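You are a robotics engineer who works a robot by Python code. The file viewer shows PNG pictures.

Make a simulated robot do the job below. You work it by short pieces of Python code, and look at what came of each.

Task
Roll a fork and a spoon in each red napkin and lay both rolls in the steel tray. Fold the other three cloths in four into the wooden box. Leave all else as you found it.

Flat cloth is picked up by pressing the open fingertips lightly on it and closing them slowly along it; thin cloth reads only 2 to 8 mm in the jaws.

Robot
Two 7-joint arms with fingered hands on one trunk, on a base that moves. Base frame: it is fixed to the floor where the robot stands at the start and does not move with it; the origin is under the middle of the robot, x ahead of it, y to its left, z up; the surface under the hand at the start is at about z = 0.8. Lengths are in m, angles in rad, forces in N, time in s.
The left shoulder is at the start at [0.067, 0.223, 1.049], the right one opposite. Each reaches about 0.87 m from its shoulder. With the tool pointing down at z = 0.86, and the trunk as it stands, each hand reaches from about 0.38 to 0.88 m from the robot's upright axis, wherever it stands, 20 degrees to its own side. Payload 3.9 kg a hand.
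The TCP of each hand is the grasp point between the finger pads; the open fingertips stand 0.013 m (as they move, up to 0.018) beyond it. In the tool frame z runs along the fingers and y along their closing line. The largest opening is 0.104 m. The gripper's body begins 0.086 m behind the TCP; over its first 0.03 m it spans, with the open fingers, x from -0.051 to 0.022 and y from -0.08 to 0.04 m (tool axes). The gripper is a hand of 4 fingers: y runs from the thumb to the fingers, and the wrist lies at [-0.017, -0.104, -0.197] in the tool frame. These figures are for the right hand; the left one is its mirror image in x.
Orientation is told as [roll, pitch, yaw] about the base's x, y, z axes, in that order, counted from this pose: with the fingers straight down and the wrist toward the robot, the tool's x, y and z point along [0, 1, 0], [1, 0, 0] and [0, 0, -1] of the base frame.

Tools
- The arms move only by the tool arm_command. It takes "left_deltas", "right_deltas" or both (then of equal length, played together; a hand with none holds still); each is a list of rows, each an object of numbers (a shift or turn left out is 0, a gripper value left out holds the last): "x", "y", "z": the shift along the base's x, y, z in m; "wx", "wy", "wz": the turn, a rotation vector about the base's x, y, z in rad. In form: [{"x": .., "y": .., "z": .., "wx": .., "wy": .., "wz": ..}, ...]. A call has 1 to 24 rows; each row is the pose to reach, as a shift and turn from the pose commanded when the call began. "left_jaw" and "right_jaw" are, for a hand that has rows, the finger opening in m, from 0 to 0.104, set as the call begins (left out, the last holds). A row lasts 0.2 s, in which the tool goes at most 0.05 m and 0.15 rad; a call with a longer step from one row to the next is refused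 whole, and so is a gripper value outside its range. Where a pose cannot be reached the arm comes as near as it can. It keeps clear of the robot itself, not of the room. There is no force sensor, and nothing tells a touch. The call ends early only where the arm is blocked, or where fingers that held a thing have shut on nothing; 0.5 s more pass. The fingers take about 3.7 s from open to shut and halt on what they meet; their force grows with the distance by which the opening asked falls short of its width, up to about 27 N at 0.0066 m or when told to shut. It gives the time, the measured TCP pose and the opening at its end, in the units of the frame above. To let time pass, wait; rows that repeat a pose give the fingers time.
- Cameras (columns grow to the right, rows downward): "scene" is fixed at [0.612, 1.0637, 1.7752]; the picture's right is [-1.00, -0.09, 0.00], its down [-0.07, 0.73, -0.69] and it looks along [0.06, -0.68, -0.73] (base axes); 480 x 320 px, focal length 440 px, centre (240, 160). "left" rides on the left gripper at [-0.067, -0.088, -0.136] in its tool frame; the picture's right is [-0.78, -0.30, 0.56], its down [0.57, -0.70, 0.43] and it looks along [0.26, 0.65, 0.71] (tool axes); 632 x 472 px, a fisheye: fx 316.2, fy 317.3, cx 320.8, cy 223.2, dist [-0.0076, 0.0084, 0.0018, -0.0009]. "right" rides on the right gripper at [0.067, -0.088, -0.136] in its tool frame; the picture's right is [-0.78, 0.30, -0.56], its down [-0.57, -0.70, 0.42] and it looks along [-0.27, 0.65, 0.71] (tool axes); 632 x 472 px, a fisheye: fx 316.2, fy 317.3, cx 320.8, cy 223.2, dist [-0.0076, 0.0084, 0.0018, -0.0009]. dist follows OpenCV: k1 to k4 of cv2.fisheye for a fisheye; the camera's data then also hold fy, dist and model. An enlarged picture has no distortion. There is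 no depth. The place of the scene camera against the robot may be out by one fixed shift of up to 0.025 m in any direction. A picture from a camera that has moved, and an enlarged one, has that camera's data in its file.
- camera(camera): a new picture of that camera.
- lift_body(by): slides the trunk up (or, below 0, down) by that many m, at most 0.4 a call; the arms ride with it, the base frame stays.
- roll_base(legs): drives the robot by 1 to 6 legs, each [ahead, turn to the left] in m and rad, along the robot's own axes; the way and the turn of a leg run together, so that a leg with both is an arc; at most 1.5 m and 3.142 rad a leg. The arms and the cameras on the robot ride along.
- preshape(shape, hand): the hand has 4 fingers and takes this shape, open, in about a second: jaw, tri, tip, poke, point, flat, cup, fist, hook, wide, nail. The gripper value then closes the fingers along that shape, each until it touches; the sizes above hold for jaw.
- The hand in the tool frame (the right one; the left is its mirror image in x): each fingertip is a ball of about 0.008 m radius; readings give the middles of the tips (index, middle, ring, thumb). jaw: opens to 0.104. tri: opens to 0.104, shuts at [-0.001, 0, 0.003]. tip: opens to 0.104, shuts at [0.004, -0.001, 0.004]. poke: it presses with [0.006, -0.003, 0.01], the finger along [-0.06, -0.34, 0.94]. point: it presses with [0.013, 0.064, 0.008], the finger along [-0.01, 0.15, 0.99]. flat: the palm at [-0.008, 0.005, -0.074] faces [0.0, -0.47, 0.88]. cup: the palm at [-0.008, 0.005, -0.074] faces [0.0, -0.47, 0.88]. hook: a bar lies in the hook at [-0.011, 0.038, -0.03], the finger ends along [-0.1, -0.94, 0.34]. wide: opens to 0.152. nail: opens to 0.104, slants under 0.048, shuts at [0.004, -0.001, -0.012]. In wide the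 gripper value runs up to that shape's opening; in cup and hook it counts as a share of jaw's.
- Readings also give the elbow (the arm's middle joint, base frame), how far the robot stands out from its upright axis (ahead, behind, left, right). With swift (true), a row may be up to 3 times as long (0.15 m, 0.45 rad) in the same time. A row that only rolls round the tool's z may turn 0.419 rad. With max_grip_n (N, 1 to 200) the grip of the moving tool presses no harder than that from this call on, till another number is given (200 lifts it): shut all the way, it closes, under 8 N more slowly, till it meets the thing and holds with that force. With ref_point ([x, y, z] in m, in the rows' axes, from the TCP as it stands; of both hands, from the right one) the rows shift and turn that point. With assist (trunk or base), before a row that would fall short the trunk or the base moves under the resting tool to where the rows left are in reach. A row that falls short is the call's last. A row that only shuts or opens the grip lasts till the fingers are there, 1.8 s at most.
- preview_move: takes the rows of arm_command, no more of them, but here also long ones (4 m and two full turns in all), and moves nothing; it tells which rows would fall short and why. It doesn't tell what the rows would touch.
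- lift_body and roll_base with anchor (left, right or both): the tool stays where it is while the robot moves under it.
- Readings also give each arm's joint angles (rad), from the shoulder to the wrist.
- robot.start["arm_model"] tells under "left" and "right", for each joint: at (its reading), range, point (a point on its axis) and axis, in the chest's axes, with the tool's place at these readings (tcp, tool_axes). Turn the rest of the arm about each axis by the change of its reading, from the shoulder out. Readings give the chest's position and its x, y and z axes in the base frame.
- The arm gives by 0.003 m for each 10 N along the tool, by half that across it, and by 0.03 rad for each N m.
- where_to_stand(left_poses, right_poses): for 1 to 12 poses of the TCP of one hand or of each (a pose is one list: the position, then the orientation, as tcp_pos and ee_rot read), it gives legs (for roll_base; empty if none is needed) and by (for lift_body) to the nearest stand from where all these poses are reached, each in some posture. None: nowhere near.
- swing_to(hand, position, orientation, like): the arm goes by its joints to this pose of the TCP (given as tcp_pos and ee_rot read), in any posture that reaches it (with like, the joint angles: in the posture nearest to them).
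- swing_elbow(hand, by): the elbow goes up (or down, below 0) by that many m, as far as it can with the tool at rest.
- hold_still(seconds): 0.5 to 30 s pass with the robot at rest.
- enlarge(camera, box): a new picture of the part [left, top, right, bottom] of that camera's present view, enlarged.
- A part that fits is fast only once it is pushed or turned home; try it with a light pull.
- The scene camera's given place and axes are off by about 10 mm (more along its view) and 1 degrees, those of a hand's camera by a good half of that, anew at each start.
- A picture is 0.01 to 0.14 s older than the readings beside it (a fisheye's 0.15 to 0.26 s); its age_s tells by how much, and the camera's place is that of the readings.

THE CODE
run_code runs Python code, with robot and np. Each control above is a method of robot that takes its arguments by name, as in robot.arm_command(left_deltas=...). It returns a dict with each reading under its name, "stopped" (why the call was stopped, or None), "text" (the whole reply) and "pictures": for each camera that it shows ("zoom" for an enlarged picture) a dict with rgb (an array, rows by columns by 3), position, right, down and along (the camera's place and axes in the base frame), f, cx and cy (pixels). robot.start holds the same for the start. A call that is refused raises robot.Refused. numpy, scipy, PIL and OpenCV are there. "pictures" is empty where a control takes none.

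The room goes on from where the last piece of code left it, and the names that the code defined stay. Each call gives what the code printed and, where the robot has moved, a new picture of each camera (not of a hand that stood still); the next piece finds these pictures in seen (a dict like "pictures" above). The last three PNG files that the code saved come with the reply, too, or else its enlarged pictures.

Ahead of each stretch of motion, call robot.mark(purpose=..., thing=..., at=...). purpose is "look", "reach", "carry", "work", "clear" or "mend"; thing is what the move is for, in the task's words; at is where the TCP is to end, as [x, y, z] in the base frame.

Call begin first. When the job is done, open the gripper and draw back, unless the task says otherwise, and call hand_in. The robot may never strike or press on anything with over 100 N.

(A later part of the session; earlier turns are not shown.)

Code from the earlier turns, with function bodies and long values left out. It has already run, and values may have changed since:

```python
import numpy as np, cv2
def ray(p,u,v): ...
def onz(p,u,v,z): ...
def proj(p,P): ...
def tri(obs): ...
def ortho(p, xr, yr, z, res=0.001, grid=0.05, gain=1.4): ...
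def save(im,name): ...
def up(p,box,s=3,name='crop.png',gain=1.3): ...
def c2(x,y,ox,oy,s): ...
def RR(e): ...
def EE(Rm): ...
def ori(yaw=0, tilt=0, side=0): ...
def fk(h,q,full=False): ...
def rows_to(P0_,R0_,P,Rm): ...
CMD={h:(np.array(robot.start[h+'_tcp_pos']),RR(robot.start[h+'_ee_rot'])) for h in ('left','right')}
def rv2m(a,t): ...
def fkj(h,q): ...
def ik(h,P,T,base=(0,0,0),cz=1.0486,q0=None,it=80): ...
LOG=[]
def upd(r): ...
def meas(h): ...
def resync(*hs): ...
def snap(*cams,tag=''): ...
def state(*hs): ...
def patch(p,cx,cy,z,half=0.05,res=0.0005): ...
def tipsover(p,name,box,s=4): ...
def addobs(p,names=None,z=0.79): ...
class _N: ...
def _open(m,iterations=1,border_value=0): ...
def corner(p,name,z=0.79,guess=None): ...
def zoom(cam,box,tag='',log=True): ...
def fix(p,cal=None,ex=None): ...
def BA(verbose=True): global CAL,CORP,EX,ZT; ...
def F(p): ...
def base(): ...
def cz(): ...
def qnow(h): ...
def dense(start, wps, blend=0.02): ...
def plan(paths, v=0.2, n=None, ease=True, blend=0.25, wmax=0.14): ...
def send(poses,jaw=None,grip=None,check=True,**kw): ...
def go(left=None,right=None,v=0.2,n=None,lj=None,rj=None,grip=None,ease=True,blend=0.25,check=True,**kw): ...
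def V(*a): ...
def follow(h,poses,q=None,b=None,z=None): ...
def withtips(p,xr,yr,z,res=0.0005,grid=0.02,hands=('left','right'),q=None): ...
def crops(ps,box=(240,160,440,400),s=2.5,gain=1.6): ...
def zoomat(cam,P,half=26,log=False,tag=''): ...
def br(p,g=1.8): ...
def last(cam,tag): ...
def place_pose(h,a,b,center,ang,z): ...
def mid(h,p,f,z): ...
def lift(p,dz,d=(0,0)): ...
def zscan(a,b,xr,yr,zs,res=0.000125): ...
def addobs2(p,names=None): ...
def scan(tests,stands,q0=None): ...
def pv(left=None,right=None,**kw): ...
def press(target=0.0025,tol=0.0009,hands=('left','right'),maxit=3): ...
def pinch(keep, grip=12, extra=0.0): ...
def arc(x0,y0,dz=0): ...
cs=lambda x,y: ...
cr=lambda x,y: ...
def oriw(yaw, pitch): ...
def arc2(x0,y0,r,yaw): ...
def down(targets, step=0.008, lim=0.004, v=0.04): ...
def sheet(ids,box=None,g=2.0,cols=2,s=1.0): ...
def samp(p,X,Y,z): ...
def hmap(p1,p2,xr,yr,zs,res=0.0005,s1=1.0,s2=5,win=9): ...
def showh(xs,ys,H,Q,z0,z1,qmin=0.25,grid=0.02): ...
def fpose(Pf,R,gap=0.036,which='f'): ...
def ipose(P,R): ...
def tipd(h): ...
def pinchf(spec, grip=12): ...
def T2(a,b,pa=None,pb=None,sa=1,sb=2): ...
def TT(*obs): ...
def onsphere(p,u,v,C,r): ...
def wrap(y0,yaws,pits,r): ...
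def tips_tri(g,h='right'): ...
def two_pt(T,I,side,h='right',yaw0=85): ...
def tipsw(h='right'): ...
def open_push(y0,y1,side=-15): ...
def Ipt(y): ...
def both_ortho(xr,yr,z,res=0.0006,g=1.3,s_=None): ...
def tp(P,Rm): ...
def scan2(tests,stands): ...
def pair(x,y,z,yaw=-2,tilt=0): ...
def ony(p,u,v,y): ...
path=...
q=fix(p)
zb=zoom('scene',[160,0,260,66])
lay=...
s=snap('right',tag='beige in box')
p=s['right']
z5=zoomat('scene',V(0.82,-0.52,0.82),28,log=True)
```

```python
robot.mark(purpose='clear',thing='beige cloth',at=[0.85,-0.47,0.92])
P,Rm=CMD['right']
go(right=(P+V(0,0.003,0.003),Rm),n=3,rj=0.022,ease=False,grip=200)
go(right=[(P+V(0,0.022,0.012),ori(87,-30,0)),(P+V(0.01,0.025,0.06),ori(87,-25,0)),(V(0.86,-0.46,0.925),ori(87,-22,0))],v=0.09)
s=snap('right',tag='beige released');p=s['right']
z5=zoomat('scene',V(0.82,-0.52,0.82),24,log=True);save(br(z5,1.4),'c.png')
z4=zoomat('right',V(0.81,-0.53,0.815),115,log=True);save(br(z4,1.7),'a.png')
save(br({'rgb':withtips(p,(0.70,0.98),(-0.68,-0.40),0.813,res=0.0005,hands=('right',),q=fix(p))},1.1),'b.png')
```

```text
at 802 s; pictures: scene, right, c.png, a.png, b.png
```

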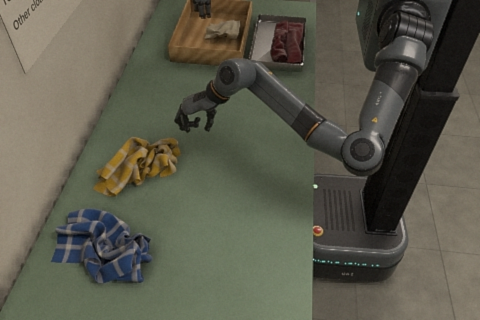

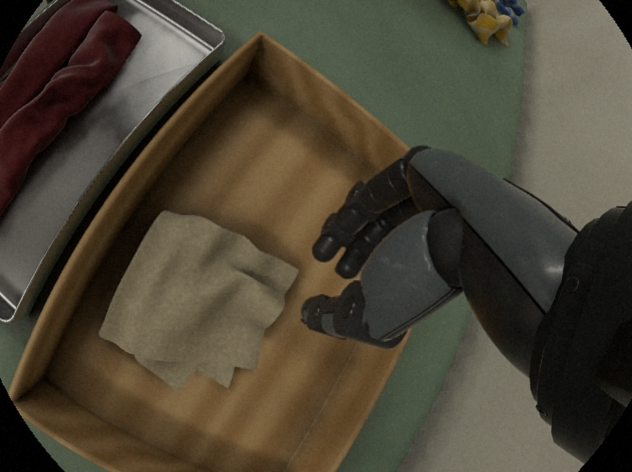

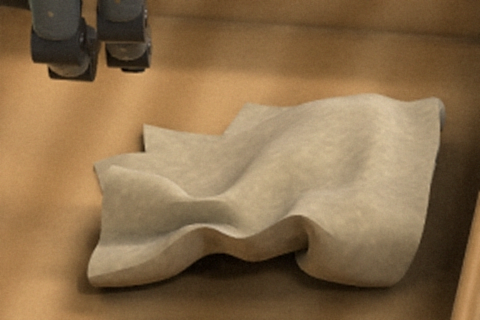

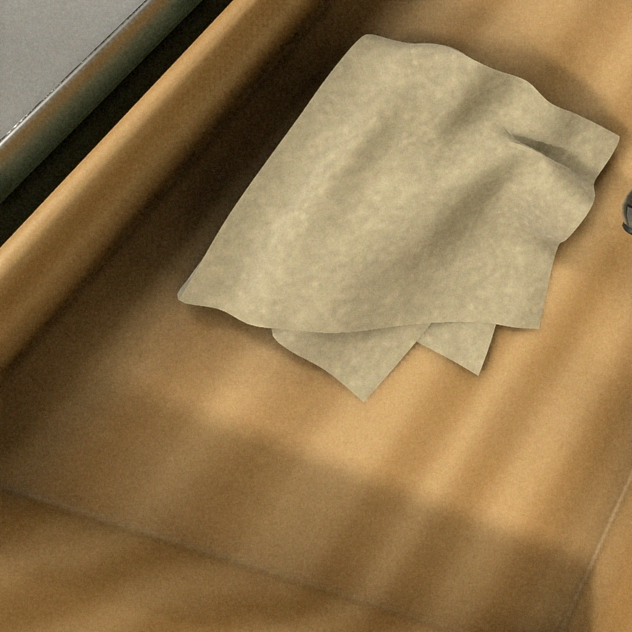

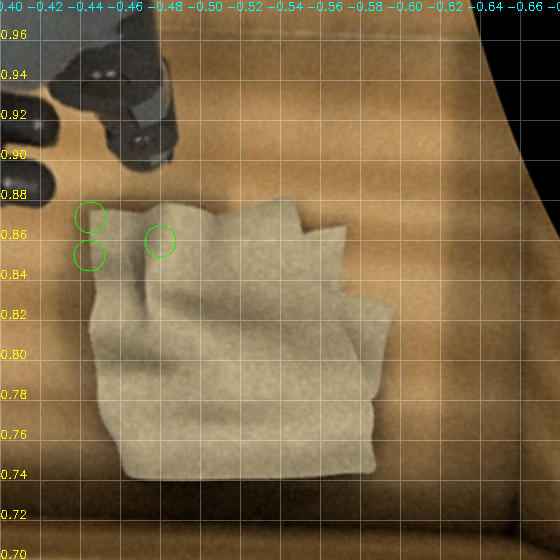

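```python
import time, inspect
state('left','right')
s=snap('scene','left','right',tag='ctx')
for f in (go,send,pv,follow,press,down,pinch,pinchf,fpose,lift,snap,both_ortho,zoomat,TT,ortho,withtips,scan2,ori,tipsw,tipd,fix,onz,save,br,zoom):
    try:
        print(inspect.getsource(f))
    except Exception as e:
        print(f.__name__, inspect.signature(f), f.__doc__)
```

```text
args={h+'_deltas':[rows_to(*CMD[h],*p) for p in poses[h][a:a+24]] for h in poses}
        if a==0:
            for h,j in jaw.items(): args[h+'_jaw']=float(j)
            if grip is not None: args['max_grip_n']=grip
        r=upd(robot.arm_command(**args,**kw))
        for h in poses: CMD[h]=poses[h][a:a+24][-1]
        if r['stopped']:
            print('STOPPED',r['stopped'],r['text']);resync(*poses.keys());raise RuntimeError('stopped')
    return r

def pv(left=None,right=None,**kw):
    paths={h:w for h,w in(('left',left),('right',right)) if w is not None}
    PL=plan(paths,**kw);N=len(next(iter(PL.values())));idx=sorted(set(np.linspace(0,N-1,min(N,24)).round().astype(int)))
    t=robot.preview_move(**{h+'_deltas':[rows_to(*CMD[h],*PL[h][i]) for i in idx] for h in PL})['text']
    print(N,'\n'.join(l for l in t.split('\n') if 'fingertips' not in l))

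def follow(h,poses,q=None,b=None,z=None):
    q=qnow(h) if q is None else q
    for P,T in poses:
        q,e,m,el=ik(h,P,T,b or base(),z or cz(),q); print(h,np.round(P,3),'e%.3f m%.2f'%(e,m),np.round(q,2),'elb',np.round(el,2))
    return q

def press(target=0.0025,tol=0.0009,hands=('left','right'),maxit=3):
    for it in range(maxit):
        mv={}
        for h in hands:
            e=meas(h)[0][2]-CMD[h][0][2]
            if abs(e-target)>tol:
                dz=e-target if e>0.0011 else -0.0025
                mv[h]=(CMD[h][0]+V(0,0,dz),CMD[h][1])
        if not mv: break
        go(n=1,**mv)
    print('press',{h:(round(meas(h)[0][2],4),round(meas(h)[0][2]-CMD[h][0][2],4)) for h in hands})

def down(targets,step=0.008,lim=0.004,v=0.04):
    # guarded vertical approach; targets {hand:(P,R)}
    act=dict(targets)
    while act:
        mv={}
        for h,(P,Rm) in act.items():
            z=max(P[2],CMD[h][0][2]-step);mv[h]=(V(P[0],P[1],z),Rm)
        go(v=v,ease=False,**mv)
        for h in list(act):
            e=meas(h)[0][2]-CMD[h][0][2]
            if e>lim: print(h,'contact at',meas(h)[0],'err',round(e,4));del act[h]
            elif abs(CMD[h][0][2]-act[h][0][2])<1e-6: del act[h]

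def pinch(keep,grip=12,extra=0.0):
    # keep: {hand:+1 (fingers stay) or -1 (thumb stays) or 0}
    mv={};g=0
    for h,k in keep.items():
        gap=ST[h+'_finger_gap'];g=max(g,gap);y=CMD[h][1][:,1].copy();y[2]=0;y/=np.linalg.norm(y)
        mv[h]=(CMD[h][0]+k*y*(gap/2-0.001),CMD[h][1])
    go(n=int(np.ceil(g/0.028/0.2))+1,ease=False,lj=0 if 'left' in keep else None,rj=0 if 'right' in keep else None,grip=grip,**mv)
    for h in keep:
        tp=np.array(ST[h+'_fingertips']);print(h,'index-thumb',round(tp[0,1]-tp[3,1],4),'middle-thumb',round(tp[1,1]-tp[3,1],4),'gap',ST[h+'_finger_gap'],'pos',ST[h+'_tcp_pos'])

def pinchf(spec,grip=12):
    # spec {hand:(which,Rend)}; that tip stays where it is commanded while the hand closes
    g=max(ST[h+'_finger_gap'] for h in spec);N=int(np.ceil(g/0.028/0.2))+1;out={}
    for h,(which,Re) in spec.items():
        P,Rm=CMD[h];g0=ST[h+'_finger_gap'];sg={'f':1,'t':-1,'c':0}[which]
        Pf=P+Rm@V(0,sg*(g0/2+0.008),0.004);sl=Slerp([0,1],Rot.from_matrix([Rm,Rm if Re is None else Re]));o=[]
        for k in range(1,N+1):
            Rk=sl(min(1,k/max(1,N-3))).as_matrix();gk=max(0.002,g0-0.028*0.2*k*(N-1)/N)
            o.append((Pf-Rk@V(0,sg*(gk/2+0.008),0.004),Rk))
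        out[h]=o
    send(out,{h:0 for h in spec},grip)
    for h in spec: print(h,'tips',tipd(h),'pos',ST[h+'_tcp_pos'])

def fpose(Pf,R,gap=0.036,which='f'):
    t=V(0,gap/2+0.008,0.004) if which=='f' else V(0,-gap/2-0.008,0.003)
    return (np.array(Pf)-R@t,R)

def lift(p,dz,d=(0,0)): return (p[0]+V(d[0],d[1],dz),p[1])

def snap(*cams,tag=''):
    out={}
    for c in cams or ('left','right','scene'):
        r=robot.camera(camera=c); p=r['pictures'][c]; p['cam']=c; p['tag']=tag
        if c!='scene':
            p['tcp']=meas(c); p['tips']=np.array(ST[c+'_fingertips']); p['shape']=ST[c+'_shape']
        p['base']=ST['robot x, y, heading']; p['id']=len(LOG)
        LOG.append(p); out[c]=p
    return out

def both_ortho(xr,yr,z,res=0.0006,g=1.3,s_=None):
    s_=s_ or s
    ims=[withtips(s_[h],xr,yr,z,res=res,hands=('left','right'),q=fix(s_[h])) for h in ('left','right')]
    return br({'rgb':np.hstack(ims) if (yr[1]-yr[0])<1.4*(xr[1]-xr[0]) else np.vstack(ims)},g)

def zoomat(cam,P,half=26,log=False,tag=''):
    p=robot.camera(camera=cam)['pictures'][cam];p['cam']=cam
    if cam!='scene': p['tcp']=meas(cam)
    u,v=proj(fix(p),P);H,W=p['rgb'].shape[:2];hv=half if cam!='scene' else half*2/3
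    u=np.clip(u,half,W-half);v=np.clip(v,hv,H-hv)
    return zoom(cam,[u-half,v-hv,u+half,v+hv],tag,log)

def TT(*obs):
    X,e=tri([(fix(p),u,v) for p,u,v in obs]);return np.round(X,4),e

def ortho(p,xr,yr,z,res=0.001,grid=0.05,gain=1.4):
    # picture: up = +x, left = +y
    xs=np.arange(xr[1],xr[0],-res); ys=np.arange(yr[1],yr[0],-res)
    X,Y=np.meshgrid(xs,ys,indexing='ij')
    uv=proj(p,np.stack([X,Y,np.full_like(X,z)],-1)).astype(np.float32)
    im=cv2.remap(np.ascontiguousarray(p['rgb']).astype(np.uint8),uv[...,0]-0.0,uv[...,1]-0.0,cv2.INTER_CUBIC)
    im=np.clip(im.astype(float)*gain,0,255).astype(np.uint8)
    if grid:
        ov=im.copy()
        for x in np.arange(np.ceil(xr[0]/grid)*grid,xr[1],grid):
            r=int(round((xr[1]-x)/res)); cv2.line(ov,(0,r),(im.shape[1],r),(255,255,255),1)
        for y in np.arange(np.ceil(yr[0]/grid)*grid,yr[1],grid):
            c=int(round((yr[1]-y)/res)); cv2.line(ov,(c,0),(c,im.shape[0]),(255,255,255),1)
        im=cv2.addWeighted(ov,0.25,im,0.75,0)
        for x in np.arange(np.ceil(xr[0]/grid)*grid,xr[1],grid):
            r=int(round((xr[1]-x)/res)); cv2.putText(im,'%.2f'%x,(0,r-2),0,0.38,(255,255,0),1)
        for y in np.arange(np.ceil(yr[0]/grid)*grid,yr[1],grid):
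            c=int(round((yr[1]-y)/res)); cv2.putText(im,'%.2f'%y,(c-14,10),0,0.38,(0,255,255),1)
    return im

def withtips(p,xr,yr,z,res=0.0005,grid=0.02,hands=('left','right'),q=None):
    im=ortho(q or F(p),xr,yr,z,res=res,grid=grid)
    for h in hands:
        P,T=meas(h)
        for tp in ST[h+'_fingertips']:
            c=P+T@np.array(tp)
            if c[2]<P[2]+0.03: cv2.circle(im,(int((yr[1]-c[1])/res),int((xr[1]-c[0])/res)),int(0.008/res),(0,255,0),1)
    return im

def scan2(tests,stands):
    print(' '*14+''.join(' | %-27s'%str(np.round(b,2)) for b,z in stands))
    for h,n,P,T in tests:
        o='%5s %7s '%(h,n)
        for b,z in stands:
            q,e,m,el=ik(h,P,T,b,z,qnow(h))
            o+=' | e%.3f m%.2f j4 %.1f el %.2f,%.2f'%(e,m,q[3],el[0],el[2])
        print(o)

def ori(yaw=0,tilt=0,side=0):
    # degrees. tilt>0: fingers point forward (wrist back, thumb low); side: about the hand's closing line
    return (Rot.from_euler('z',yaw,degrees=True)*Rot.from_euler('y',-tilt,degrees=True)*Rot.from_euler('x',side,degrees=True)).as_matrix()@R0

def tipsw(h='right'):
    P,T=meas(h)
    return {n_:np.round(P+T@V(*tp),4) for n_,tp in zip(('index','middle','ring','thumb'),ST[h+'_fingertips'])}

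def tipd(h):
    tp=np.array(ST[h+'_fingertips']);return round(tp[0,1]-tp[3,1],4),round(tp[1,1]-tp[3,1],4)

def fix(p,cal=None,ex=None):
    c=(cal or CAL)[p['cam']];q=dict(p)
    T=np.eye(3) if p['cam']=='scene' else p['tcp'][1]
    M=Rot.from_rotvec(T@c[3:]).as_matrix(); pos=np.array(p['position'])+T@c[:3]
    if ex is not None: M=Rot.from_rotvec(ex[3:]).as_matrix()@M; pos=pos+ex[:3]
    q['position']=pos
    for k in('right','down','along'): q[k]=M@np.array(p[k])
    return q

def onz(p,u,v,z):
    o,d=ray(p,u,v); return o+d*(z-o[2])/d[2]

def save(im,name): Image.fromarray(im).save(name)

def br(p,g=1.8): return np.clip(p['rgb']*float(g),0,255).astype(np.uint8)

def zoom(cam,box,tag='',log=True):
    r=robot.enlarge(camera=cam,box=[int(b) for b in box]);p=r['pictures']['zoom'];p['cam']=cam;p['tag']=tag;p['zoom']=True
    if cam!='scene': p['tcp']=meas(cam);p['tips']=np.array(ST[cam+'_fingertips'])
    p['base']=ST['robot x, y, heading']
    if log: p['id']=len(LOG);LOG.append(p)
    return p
at 802 s; pictures: none, as the robot has not moved
```

```python
state('left','right')
save(cv2.resize(br(s['scene'],1.2),None,fx=2.5,fy=2.5,interpolation=cv2.INTER_CUBIC),'a.png')
save(np.hstack([br(s['left'],1.3),br(s['right'],1.3)]),'b.png')
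z=zoomat('scene',V(0.82,-0.5,0.82),half=60,log=True)
save(br(z,1.3),'c.png')
```

```text
t 801.8 stopped None base [0.2308, -0.0774, 0.007] chest z 1.2108
left pos [0.8001, 0.1888, 0.9307] err [ 0.0001 -0.0012  0.0007] rot [0.0, -0.004, -0.003] gap 0.0358 q [0.26, 0.932, -0.389, 2.077, 0.569, -1.293, 0.728] elb [0.392, 0.3631, 1.044]
   tips [[-0.008, 0.0256, 0.0037], [0.0101, 0.0262, 0.0042], [0.0305, -0.0071, -0.0546], [0.0001, -0.027, 0.0027]]
right pos [0.8597, -0.4607, 0.9254] err [-0.0003 -0.0007  0.0004] rot [0.003, 0.38, 1.522] gap 0.0234 q [1.473, 1.075, -2.016, 0.838, -0.651, 1.199, 1.398] elb [0.5471, -0.4831, 1.2499]
   tips [[0.0083, 0.0184, 0.0037], [-0.0108, 0.0192, 0.0044], [-0.0297, -0.0074, -0.0532], [-0.0004, -0.0202, 0.0021]]
at 802 s; pictures: a.png, b.png, c.png
```

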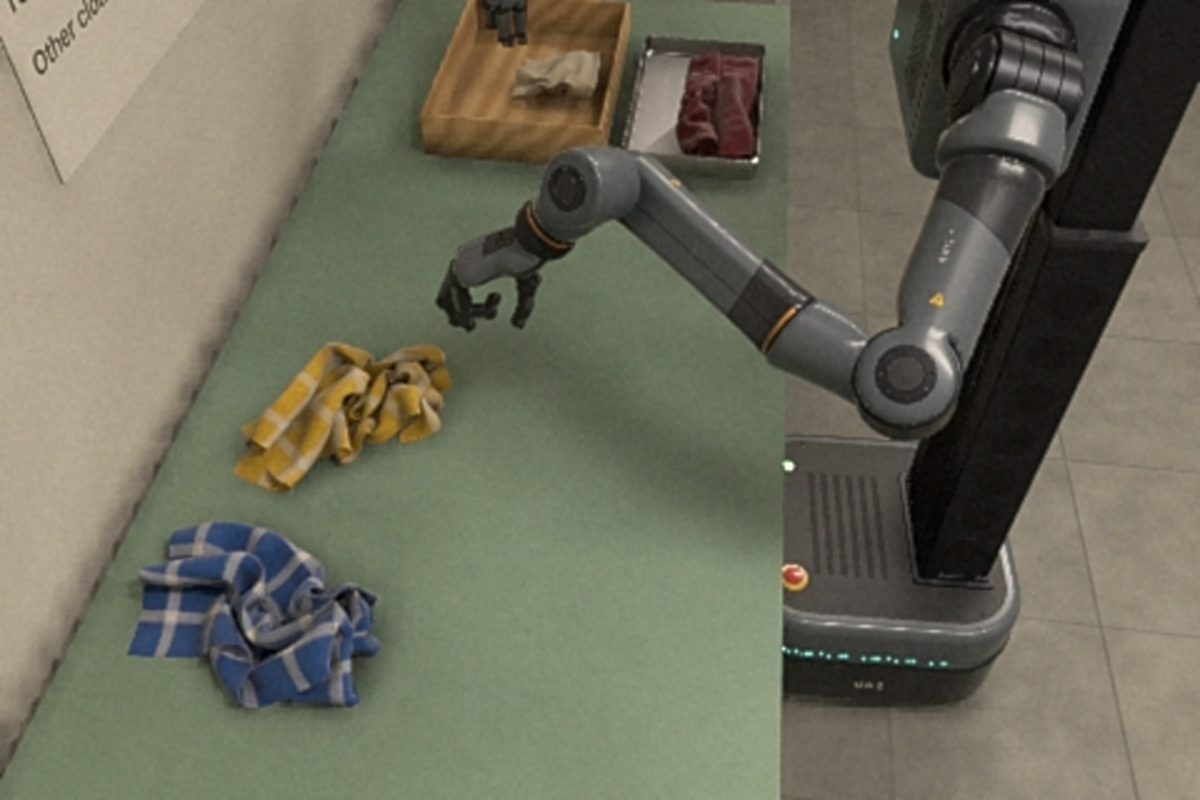

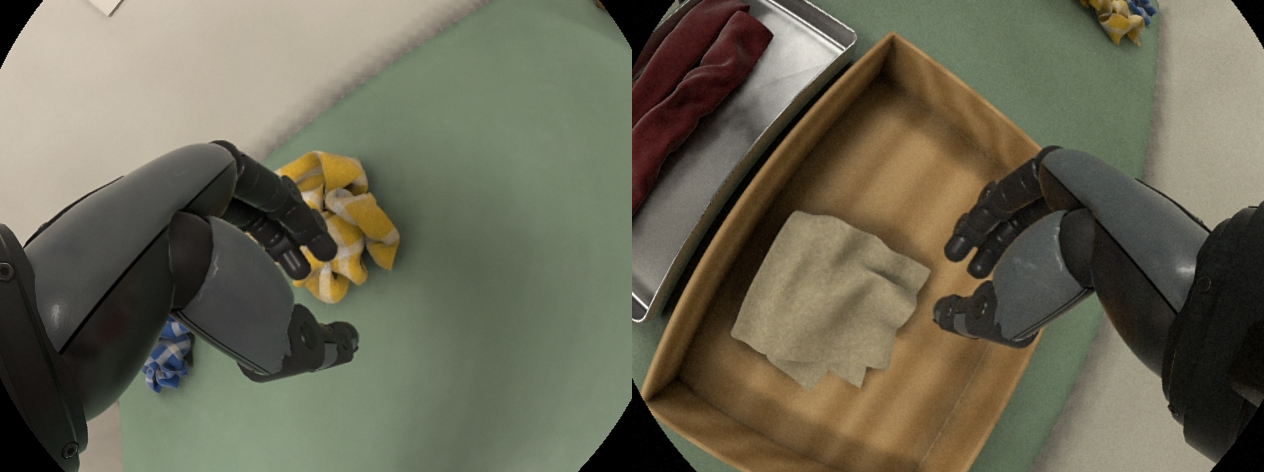

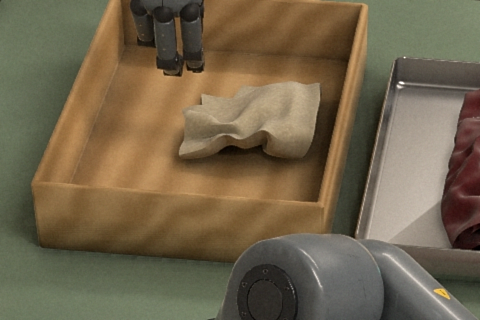

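```python
z1=zoom('right',[90,190,320,400],tag='beige')
save(cv2.resize(br(z1,1.7),None,fx=1.8,fy=1.8,interpolation=cv2.INTER_CUBIC),'a.png')
save(br({'rgb':ortho(fix(z1),(0.70,0.94),(-0.64,-0.40),0.815,res=0.0003,grid=0.02)},1.2),'b.png')
z2=zoomat('scene',V(0.81,-0.51,0.82),half=30,log=True)
save(cv2.resize(br(z2,1.5),None,fx=2,fy=2,interpolation=cv2.INTER_CUBIC),'c.png')
```

```text
at 802 s; pictures: a.png, b.png, c.png
```

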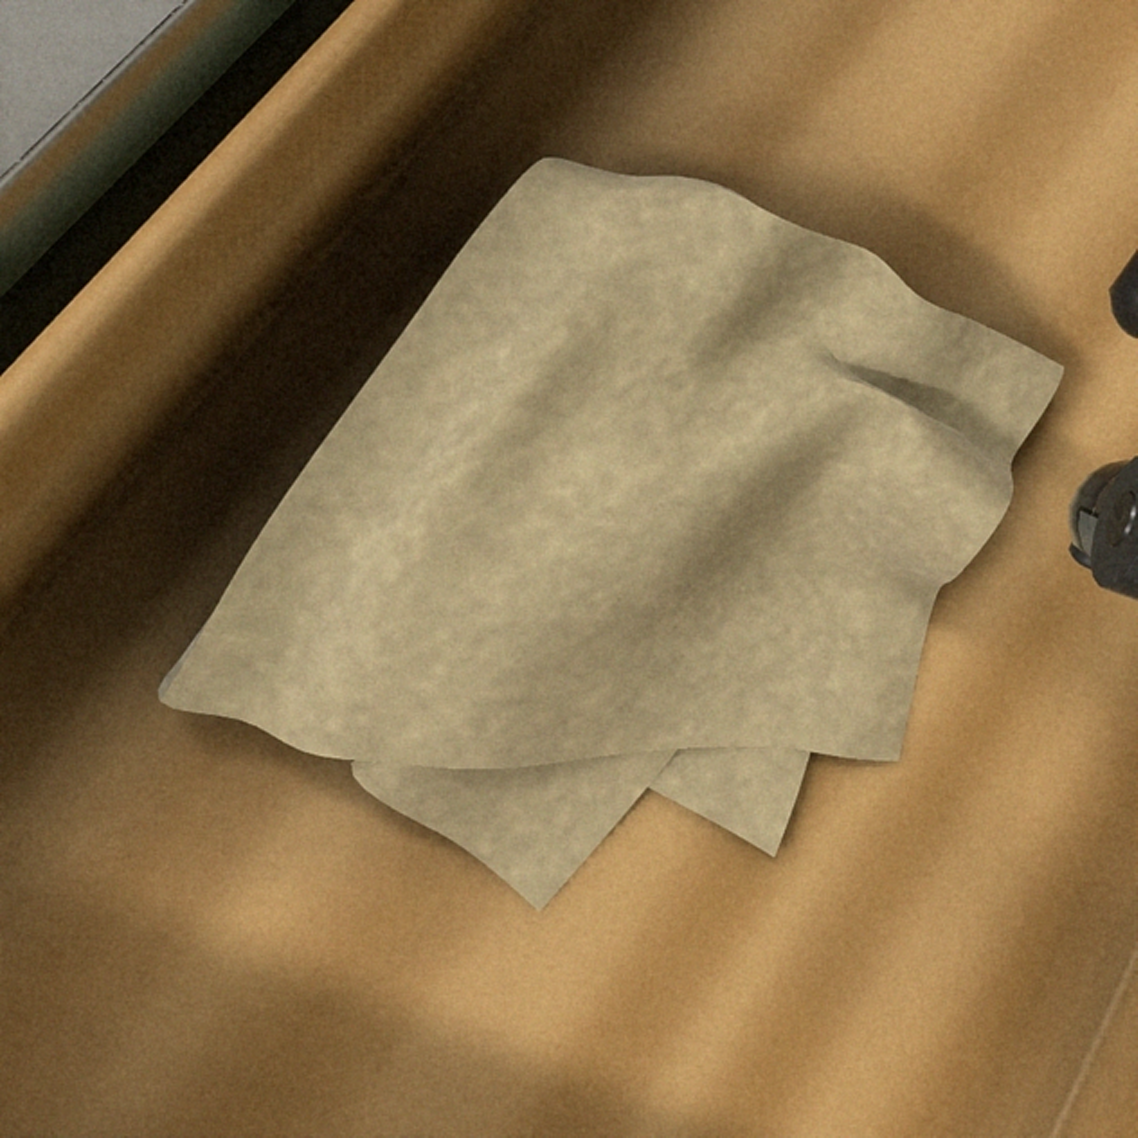

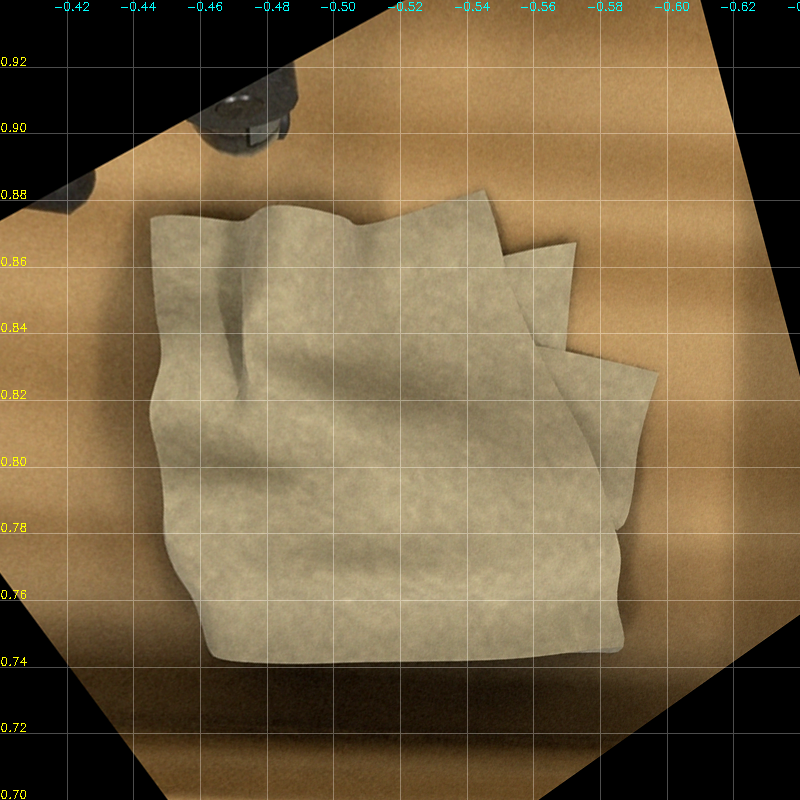

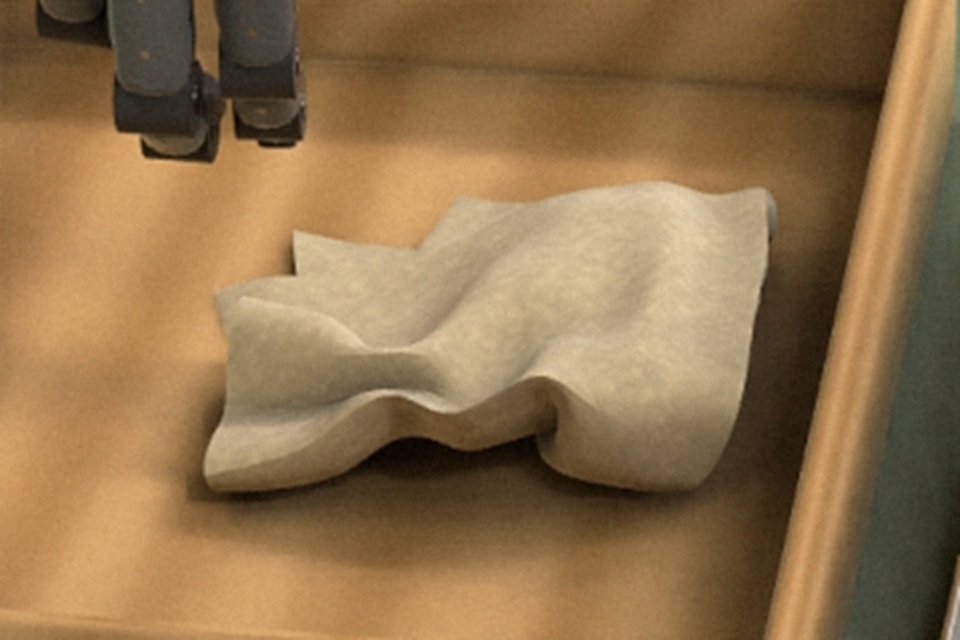

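```python
save(sheet([603,610,622,625,628,636],g=1.4,cols=3),'a.png')
save(sheet([634,635,637,639,641,643],g=1.6,cols=3),'b.png')
save(np.hstack([ortho(fix(LOG[i]),(0.70,1.10),(-0.30,0.10),0.80,res=0.0006,grid=0.05) for i in (601,602)]),'c.png')
```

```text
at 802 s; pictures: a.png, b.png, c.png
```

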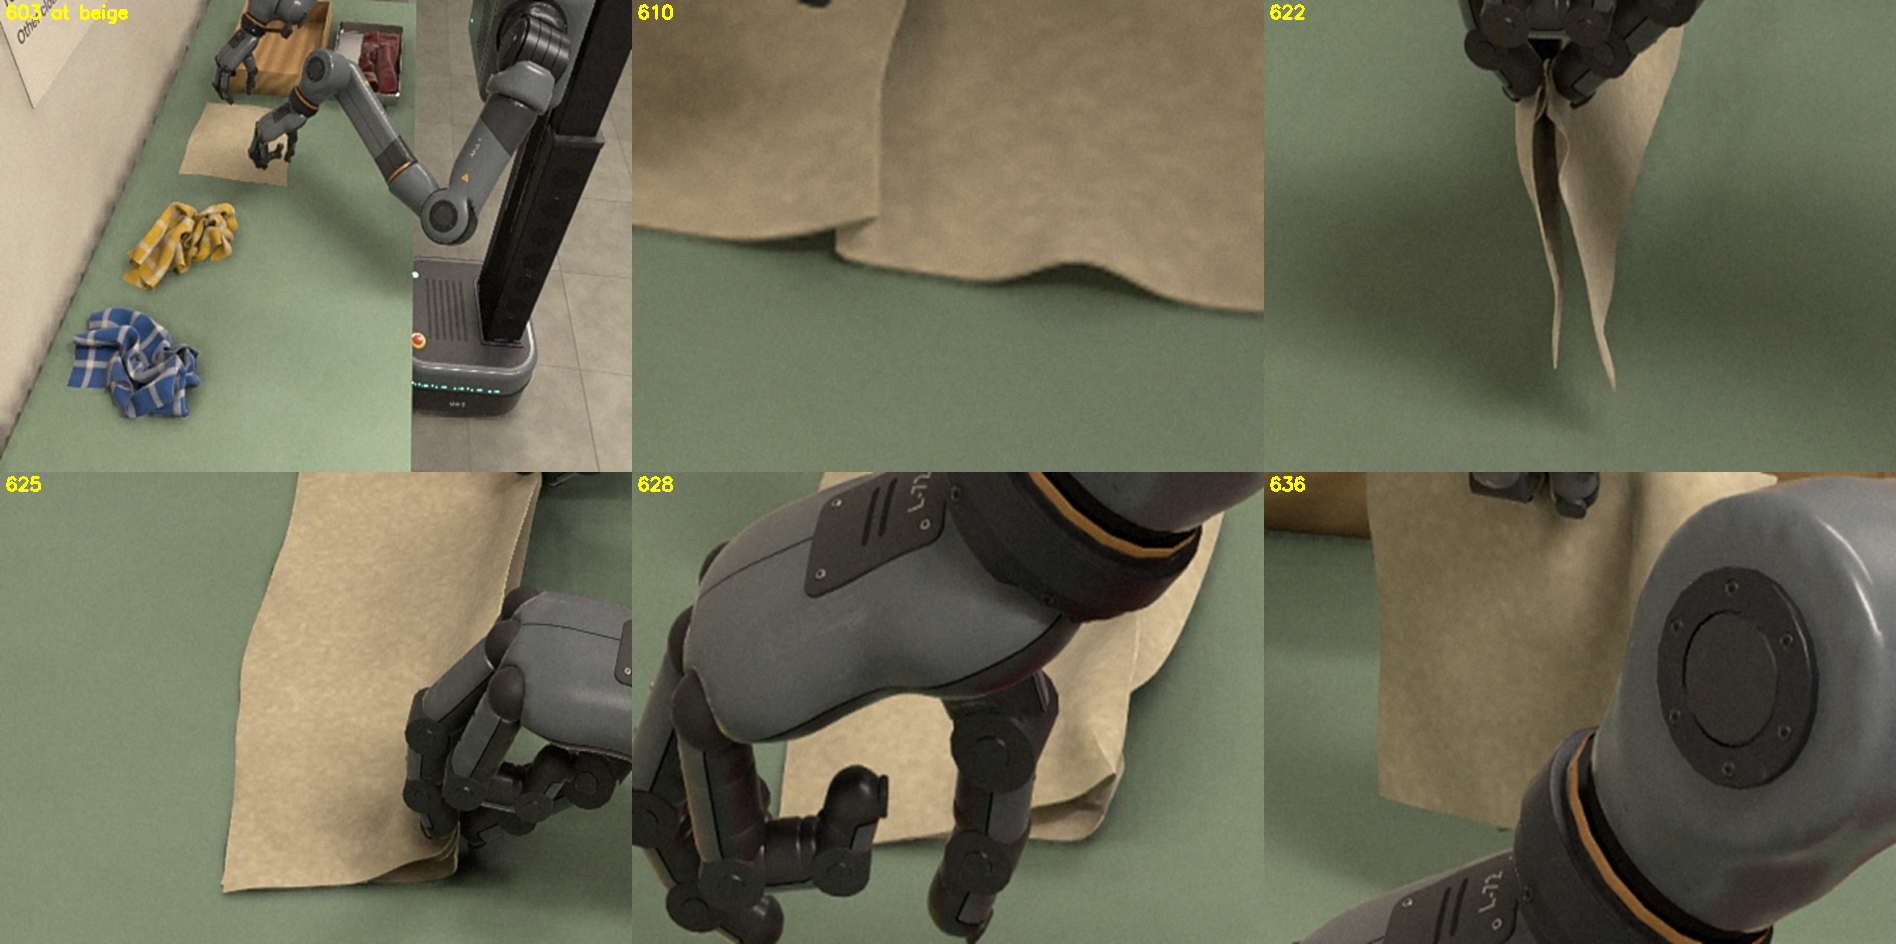

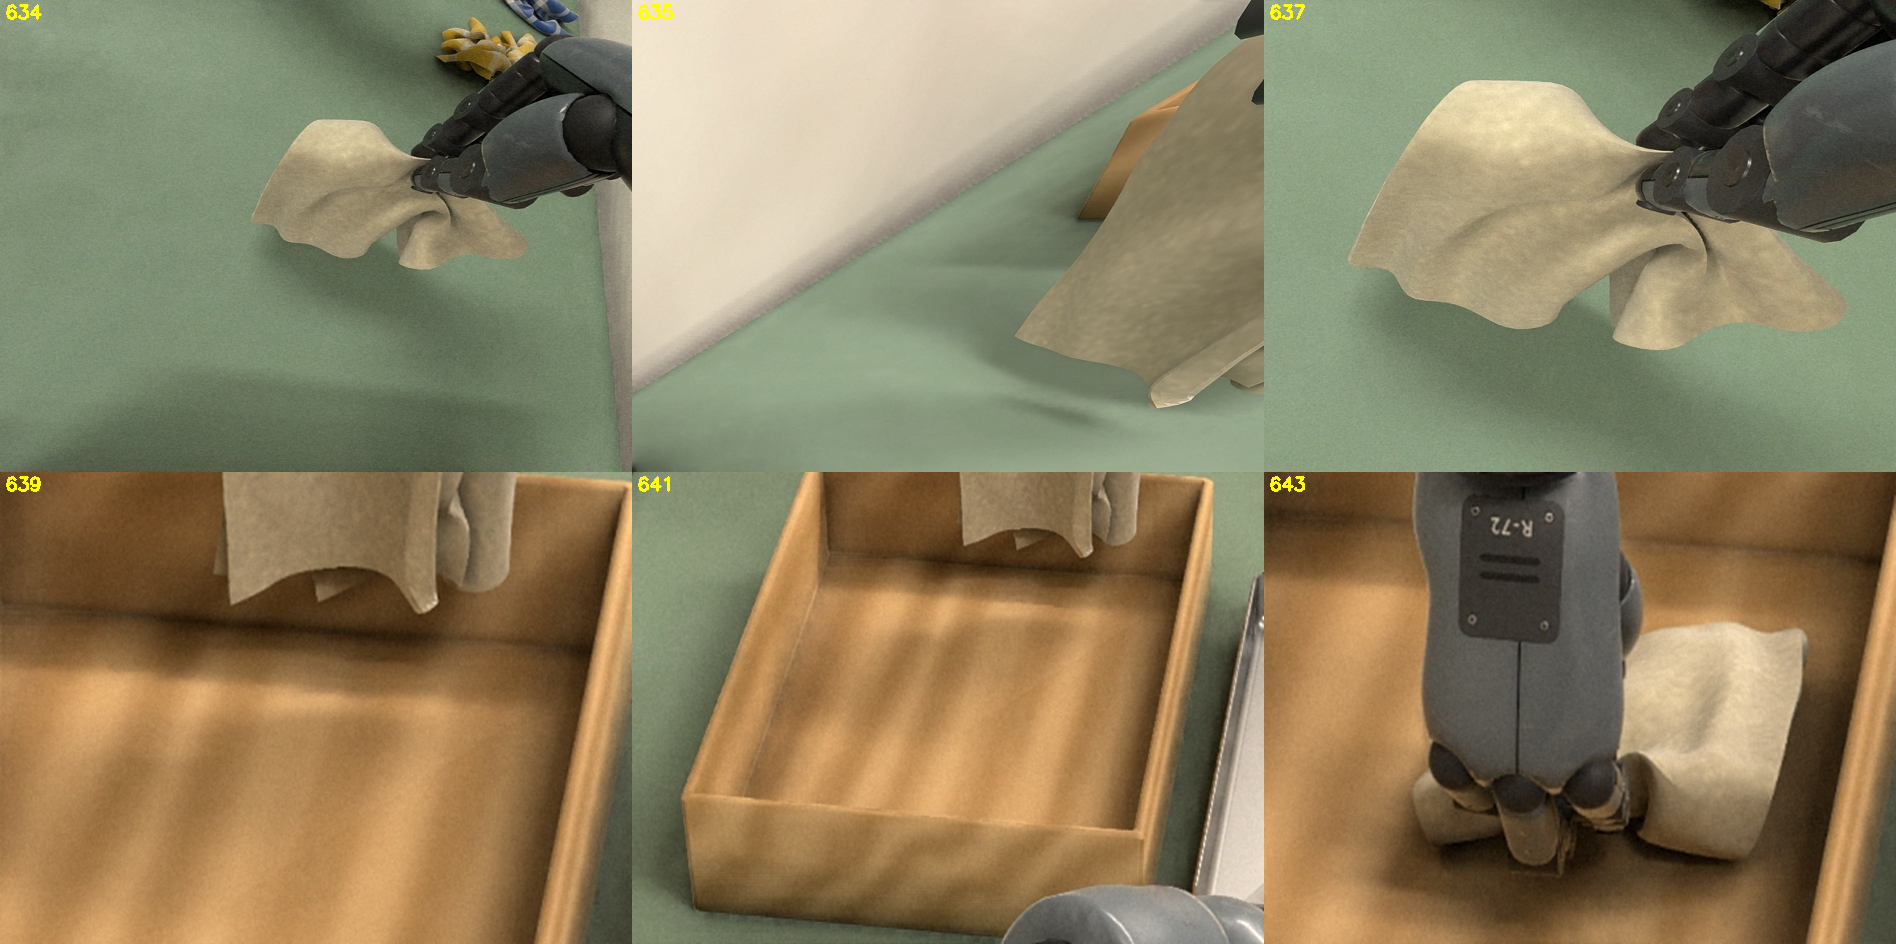

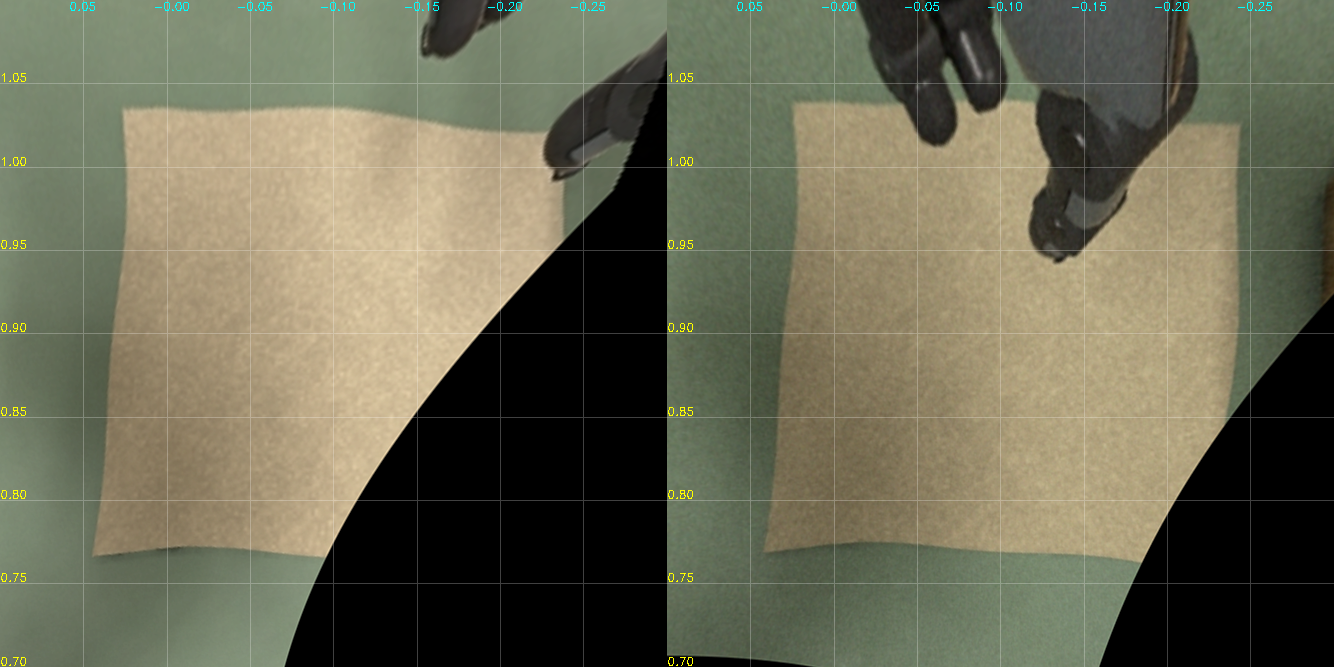

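```python
PK=V(0.006,-0.003,0.002)  # centre of the poking tip
def pkpose(P,R): return (V(*P)-R@PK,R)
for yaw,tilt in ((20,8),(10,10),(30,5)):
    Rp=ori(yaw,tilt,0)
    print(yaw,tilt)
    pv(right=[pkpose((0.871,-0.534,0.86),Rp),pkpose((0.871,-0.534,0.816),Rp),pkpose((0.873,-0.565,0.816),Rp),pkpose((0.818,-0.587,0.816),Rp),pkpose((0.865,-0.587,0.816),Rp)])
# triangulate the corners
zs=LOG[652]
print(TT((z1,898/1.8,761/1.8),(zs,215/2,296/2)))
print(TT((z1,776/1.8,857/1.8),(zs,294/2,231/2)))
print(TT((z1,539/1.8,910/1.8),(zs,459/2,197/2)))
print(TT((z1,1063/1.8,367/1.8),(zs,205/2,465/2)))
for u,v in ((898,761),(776,857),(539,910),(810,752),(650,789),(355,765)):
    print([np.round(onz(fix(z1),u/1.8,v/1.8,z),4) for z in (0.81,0.815,0.82)])
```

```text
20 8
15 every row is in reach
10 10
16 every row is in reach
30 5
14 every row is in reach
(array([ 0.8877, -0.548 ,  0.8007]), [0.0006, 0.0006])
(array([ 0.8706, -0.5758,  0.8041]), [0.0005, 0.0005])
(array([ 0.8302, -0.6029,  0.8006]), [0.0001, 0.0001])
(array([ 0.8748, -0.4453,  0.8149]), [0.0001, 0.0001])
[array([ 0.8851, -0.5462,  0.81  ]), array([ 0.8834, -0.5453,  0.815 ]), array([ 0.8817, -0.5443,  0.82  ])]
[array([ 0.8694, -0.5742,  0.81  ]), array([ 0.868 , -0.5727,  0.815 ]), array([ 0.8666, -0.5713,  0.82  ])]
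[array([ 0.829 , -0.5993,  0.81  ]), array([ 0.8283, -0.5974,  0.815 ]), array([ 0.8276, -0.5955,  0.82  ])]
[array([ 0.8648, -0.552 ,  0.81  ]), array([ 0.8635, -0.551 ,  0.815 ]), array([ 0.8621, -0.5499,  0.82  ])]
[array([ 0.8366, -0.5712,  0.81  ]), array([ 0.8357, -0.5698,  0.815 ]), array([ 0.8349, -0.5684,  0.82  ])]
[array([ 0.782 , -0.5869,  0.81  ]), array([ 0.7821, -0.5852,  0.815 ]), array([ 0.7822, -0.5836,  0.82  ])]
at 802 s; pictures: scene
```

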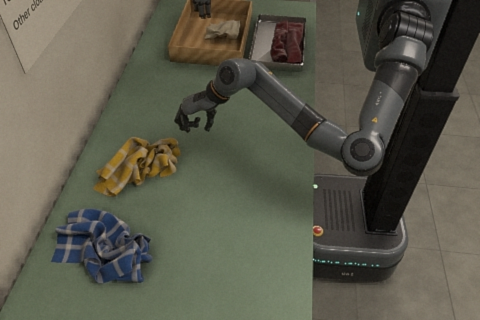

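```python
Rp=ori(20,8,0)
robot.mark(purpose='reach',thing='beige cloth in the wooden box (corner of its top layer)',at=[0.868,-0.542,0.825])
upd(robot.preshape(shape='poke',hand='right'))
go(right=[pkpose((0.872,-0.525,0.875),ori(35,0,0)),pkpose((0.875,-0.536,0.828),Rp)],v=0.15)
state('right');print(tipsw('right'))
s=snap('right',tag='poke beige')
z1=zoomat('right',V(0.85,-0.55,0.81),half=90,log=True)
save(cv2.resize(br(z1,1.7),None,fx=1.5,fy=1.5,interpolation=cv2.INTER_CUBIC),'a.png')
save(br({'rgb':withtips(z1,(0.76,0.94),(-0.64,-0.46),0.806,res=0.00025,hands=('right',),q=fix(z1))},1.2),'b.png')
z2=zoomat('scene',V(0.84,-0.53,0.82),half=30,log=True)
save(cv2.resize(br(z2,1.5),None,fx=2,fy=2,interpolation=cv2.INTER_CUBIC),'c.png')
```

```text
t 806.1 stopped None base [0.2309, -0.0774, 0.007] chest z 1.2109
right pos [0.8794, -0.5417, 0.8304] err [-0.0002 -0.001   0.    ] rot [-0.002, -0.137, 0.351] gap 0.0 q [0.897, 1.299, -1.602, 1.07, -0.073, 0.382, 1.648] elb [0.4609, -0.552, 1.1759]
   tips [[0.0071, 0.0014, 0.0029], [-0.0108, -0.0033, -0.0453], [-0.0294, -0.0069, -0.0536], [0.0128, -0.0064, -0.0388]]
{'index': array([ 0.8786, -0.5344,  0.8277]), 'middle': array([ 0.8742, -0.555 ,  0.8748]), 'ring': array([ 0.8762, -0.5741,  0.8826]), 'thumb': array([ 0.864 , -0.5336,  0.8679])}
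at 806 s; pictures: scene, right, a.png, b.png, c.png
```

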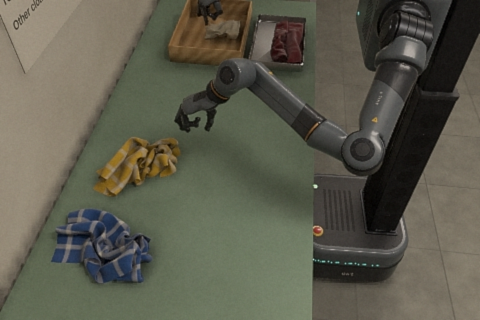

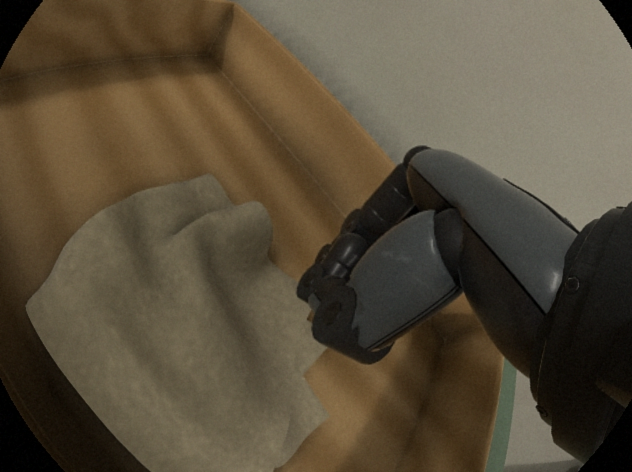

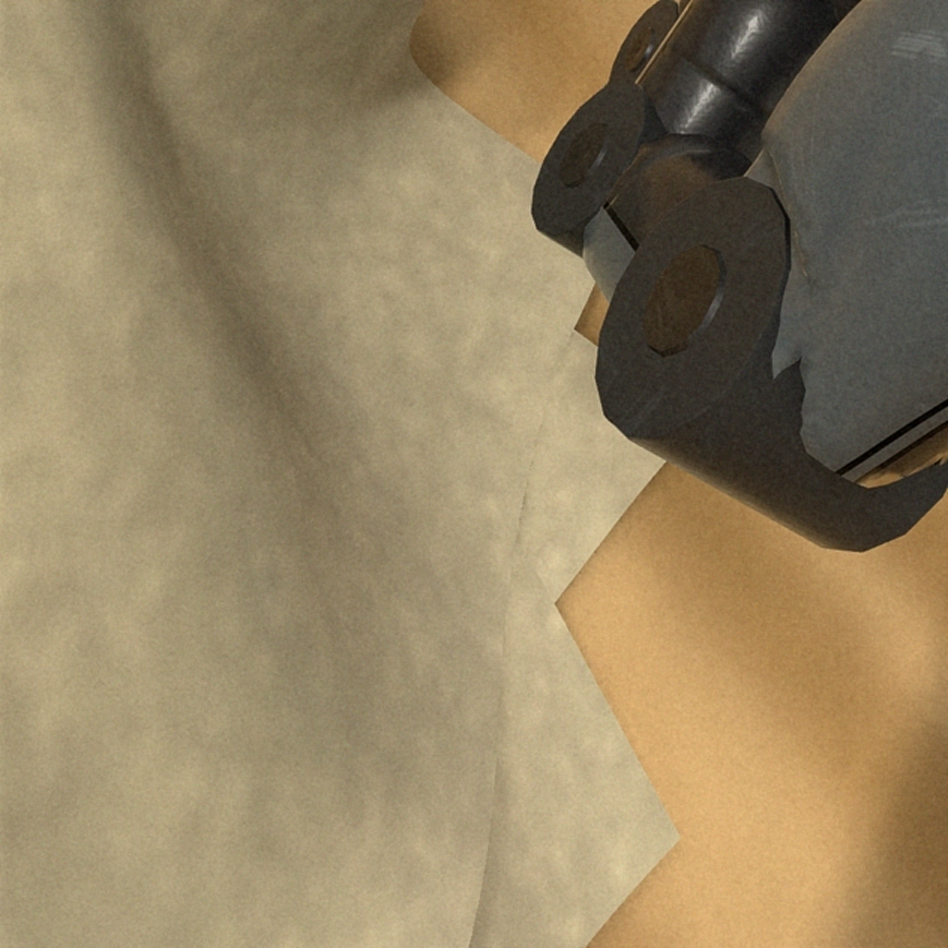

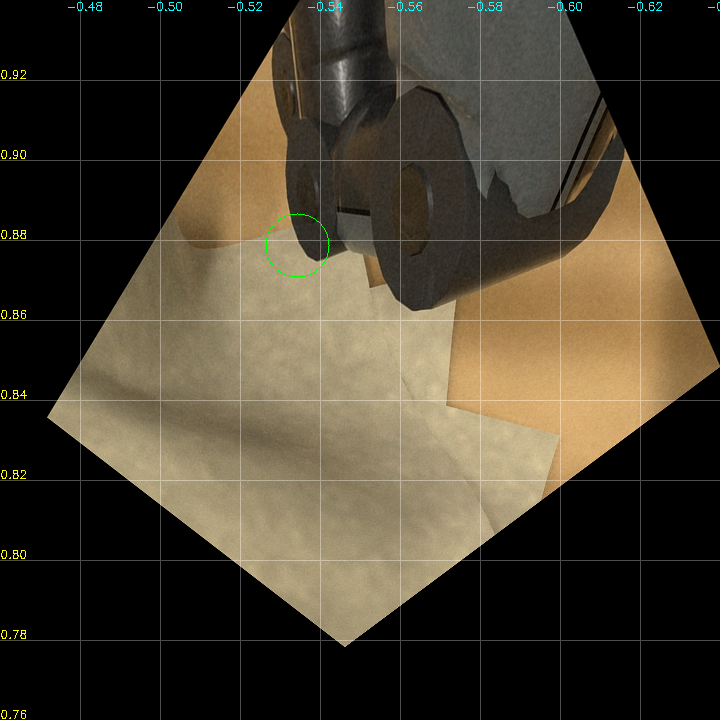

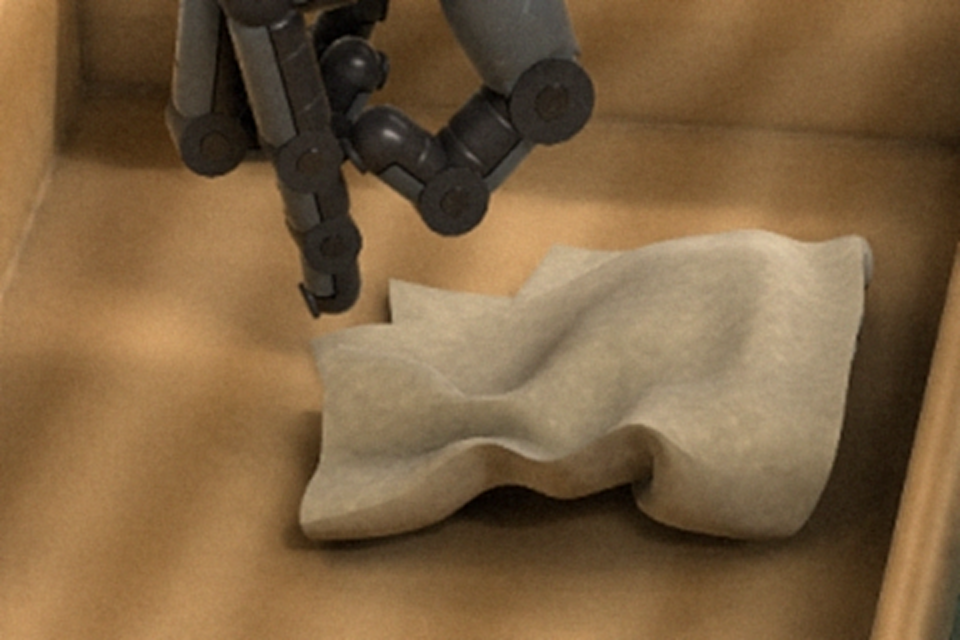

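```python
print(TT((LOG[651],539/1.8,910/1.8),(z1,680/1.5,836/1.5)), TT((LOG[651],810/1.8,752/1.8),(z1,575/1.5,330/1.5)))
PK=V(0.0071,0.0014,0.0029)
Rp=ori(20,14,0)
robot.mark(purpose='work',thing='smooth the top layer of the beige cloth',at=[0.877,-0.573,0.816])
down({'right':pkpose((0.876,-0.535,0.808),Rp)},step=0.005,lim=0.0012,v=0.04)
state('right');print(tipsw('right'))
z2=zoomat('scene',V(0.84,-0.53,0.82),half=30,log=True)
save(cv2.resize(br(z2,1.5),None,fx=2,fy=2,interpolation=cv2.INTER_CUBIC),'c.png')
```

```text
(array([ 0.8293, -0.5988,  0.8094]), [0.0008, 0.0008]) (array([ 0.8647, -0.5517,  0.8105]), [0.0002, 0.0002])
right contact at [ 0.8761 -0.5436  0.8152] err 0.0047
t 808.6 stopped None base [0.2308, -0.0774, 0.007] chest z 1.211
right pos [0.8761, -0.5436, 0.8152] err [-0.0004 -0.0012  0.0047] rot [0.002, -0.246, 0.351] gap 0.0 q [0.686, 1.26, -1.351, 1.072, 0.052, 0.363, 1.403] elb [0.4421, -0.5551, 1.144]
   tips [[0.0072, 0.0002, 0.0031], [-0.0108, -0.0033, -0.0453], [-0.0294, -0.0069, -0.0536], [0.0054, -0.0041, -0.0408]]
{'index': array([ 0.8745, -0.5365,  0.8123]), 'middle': array([ 0.8665, -0.5587,  0.8583]), 'ring': array([ 0.8677, -0.5781,  0.8654]), 'thumb': array([ 0.8612, -0.5434,  0.8538])}
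at 809 s; pictures: scene, right, c.png
```

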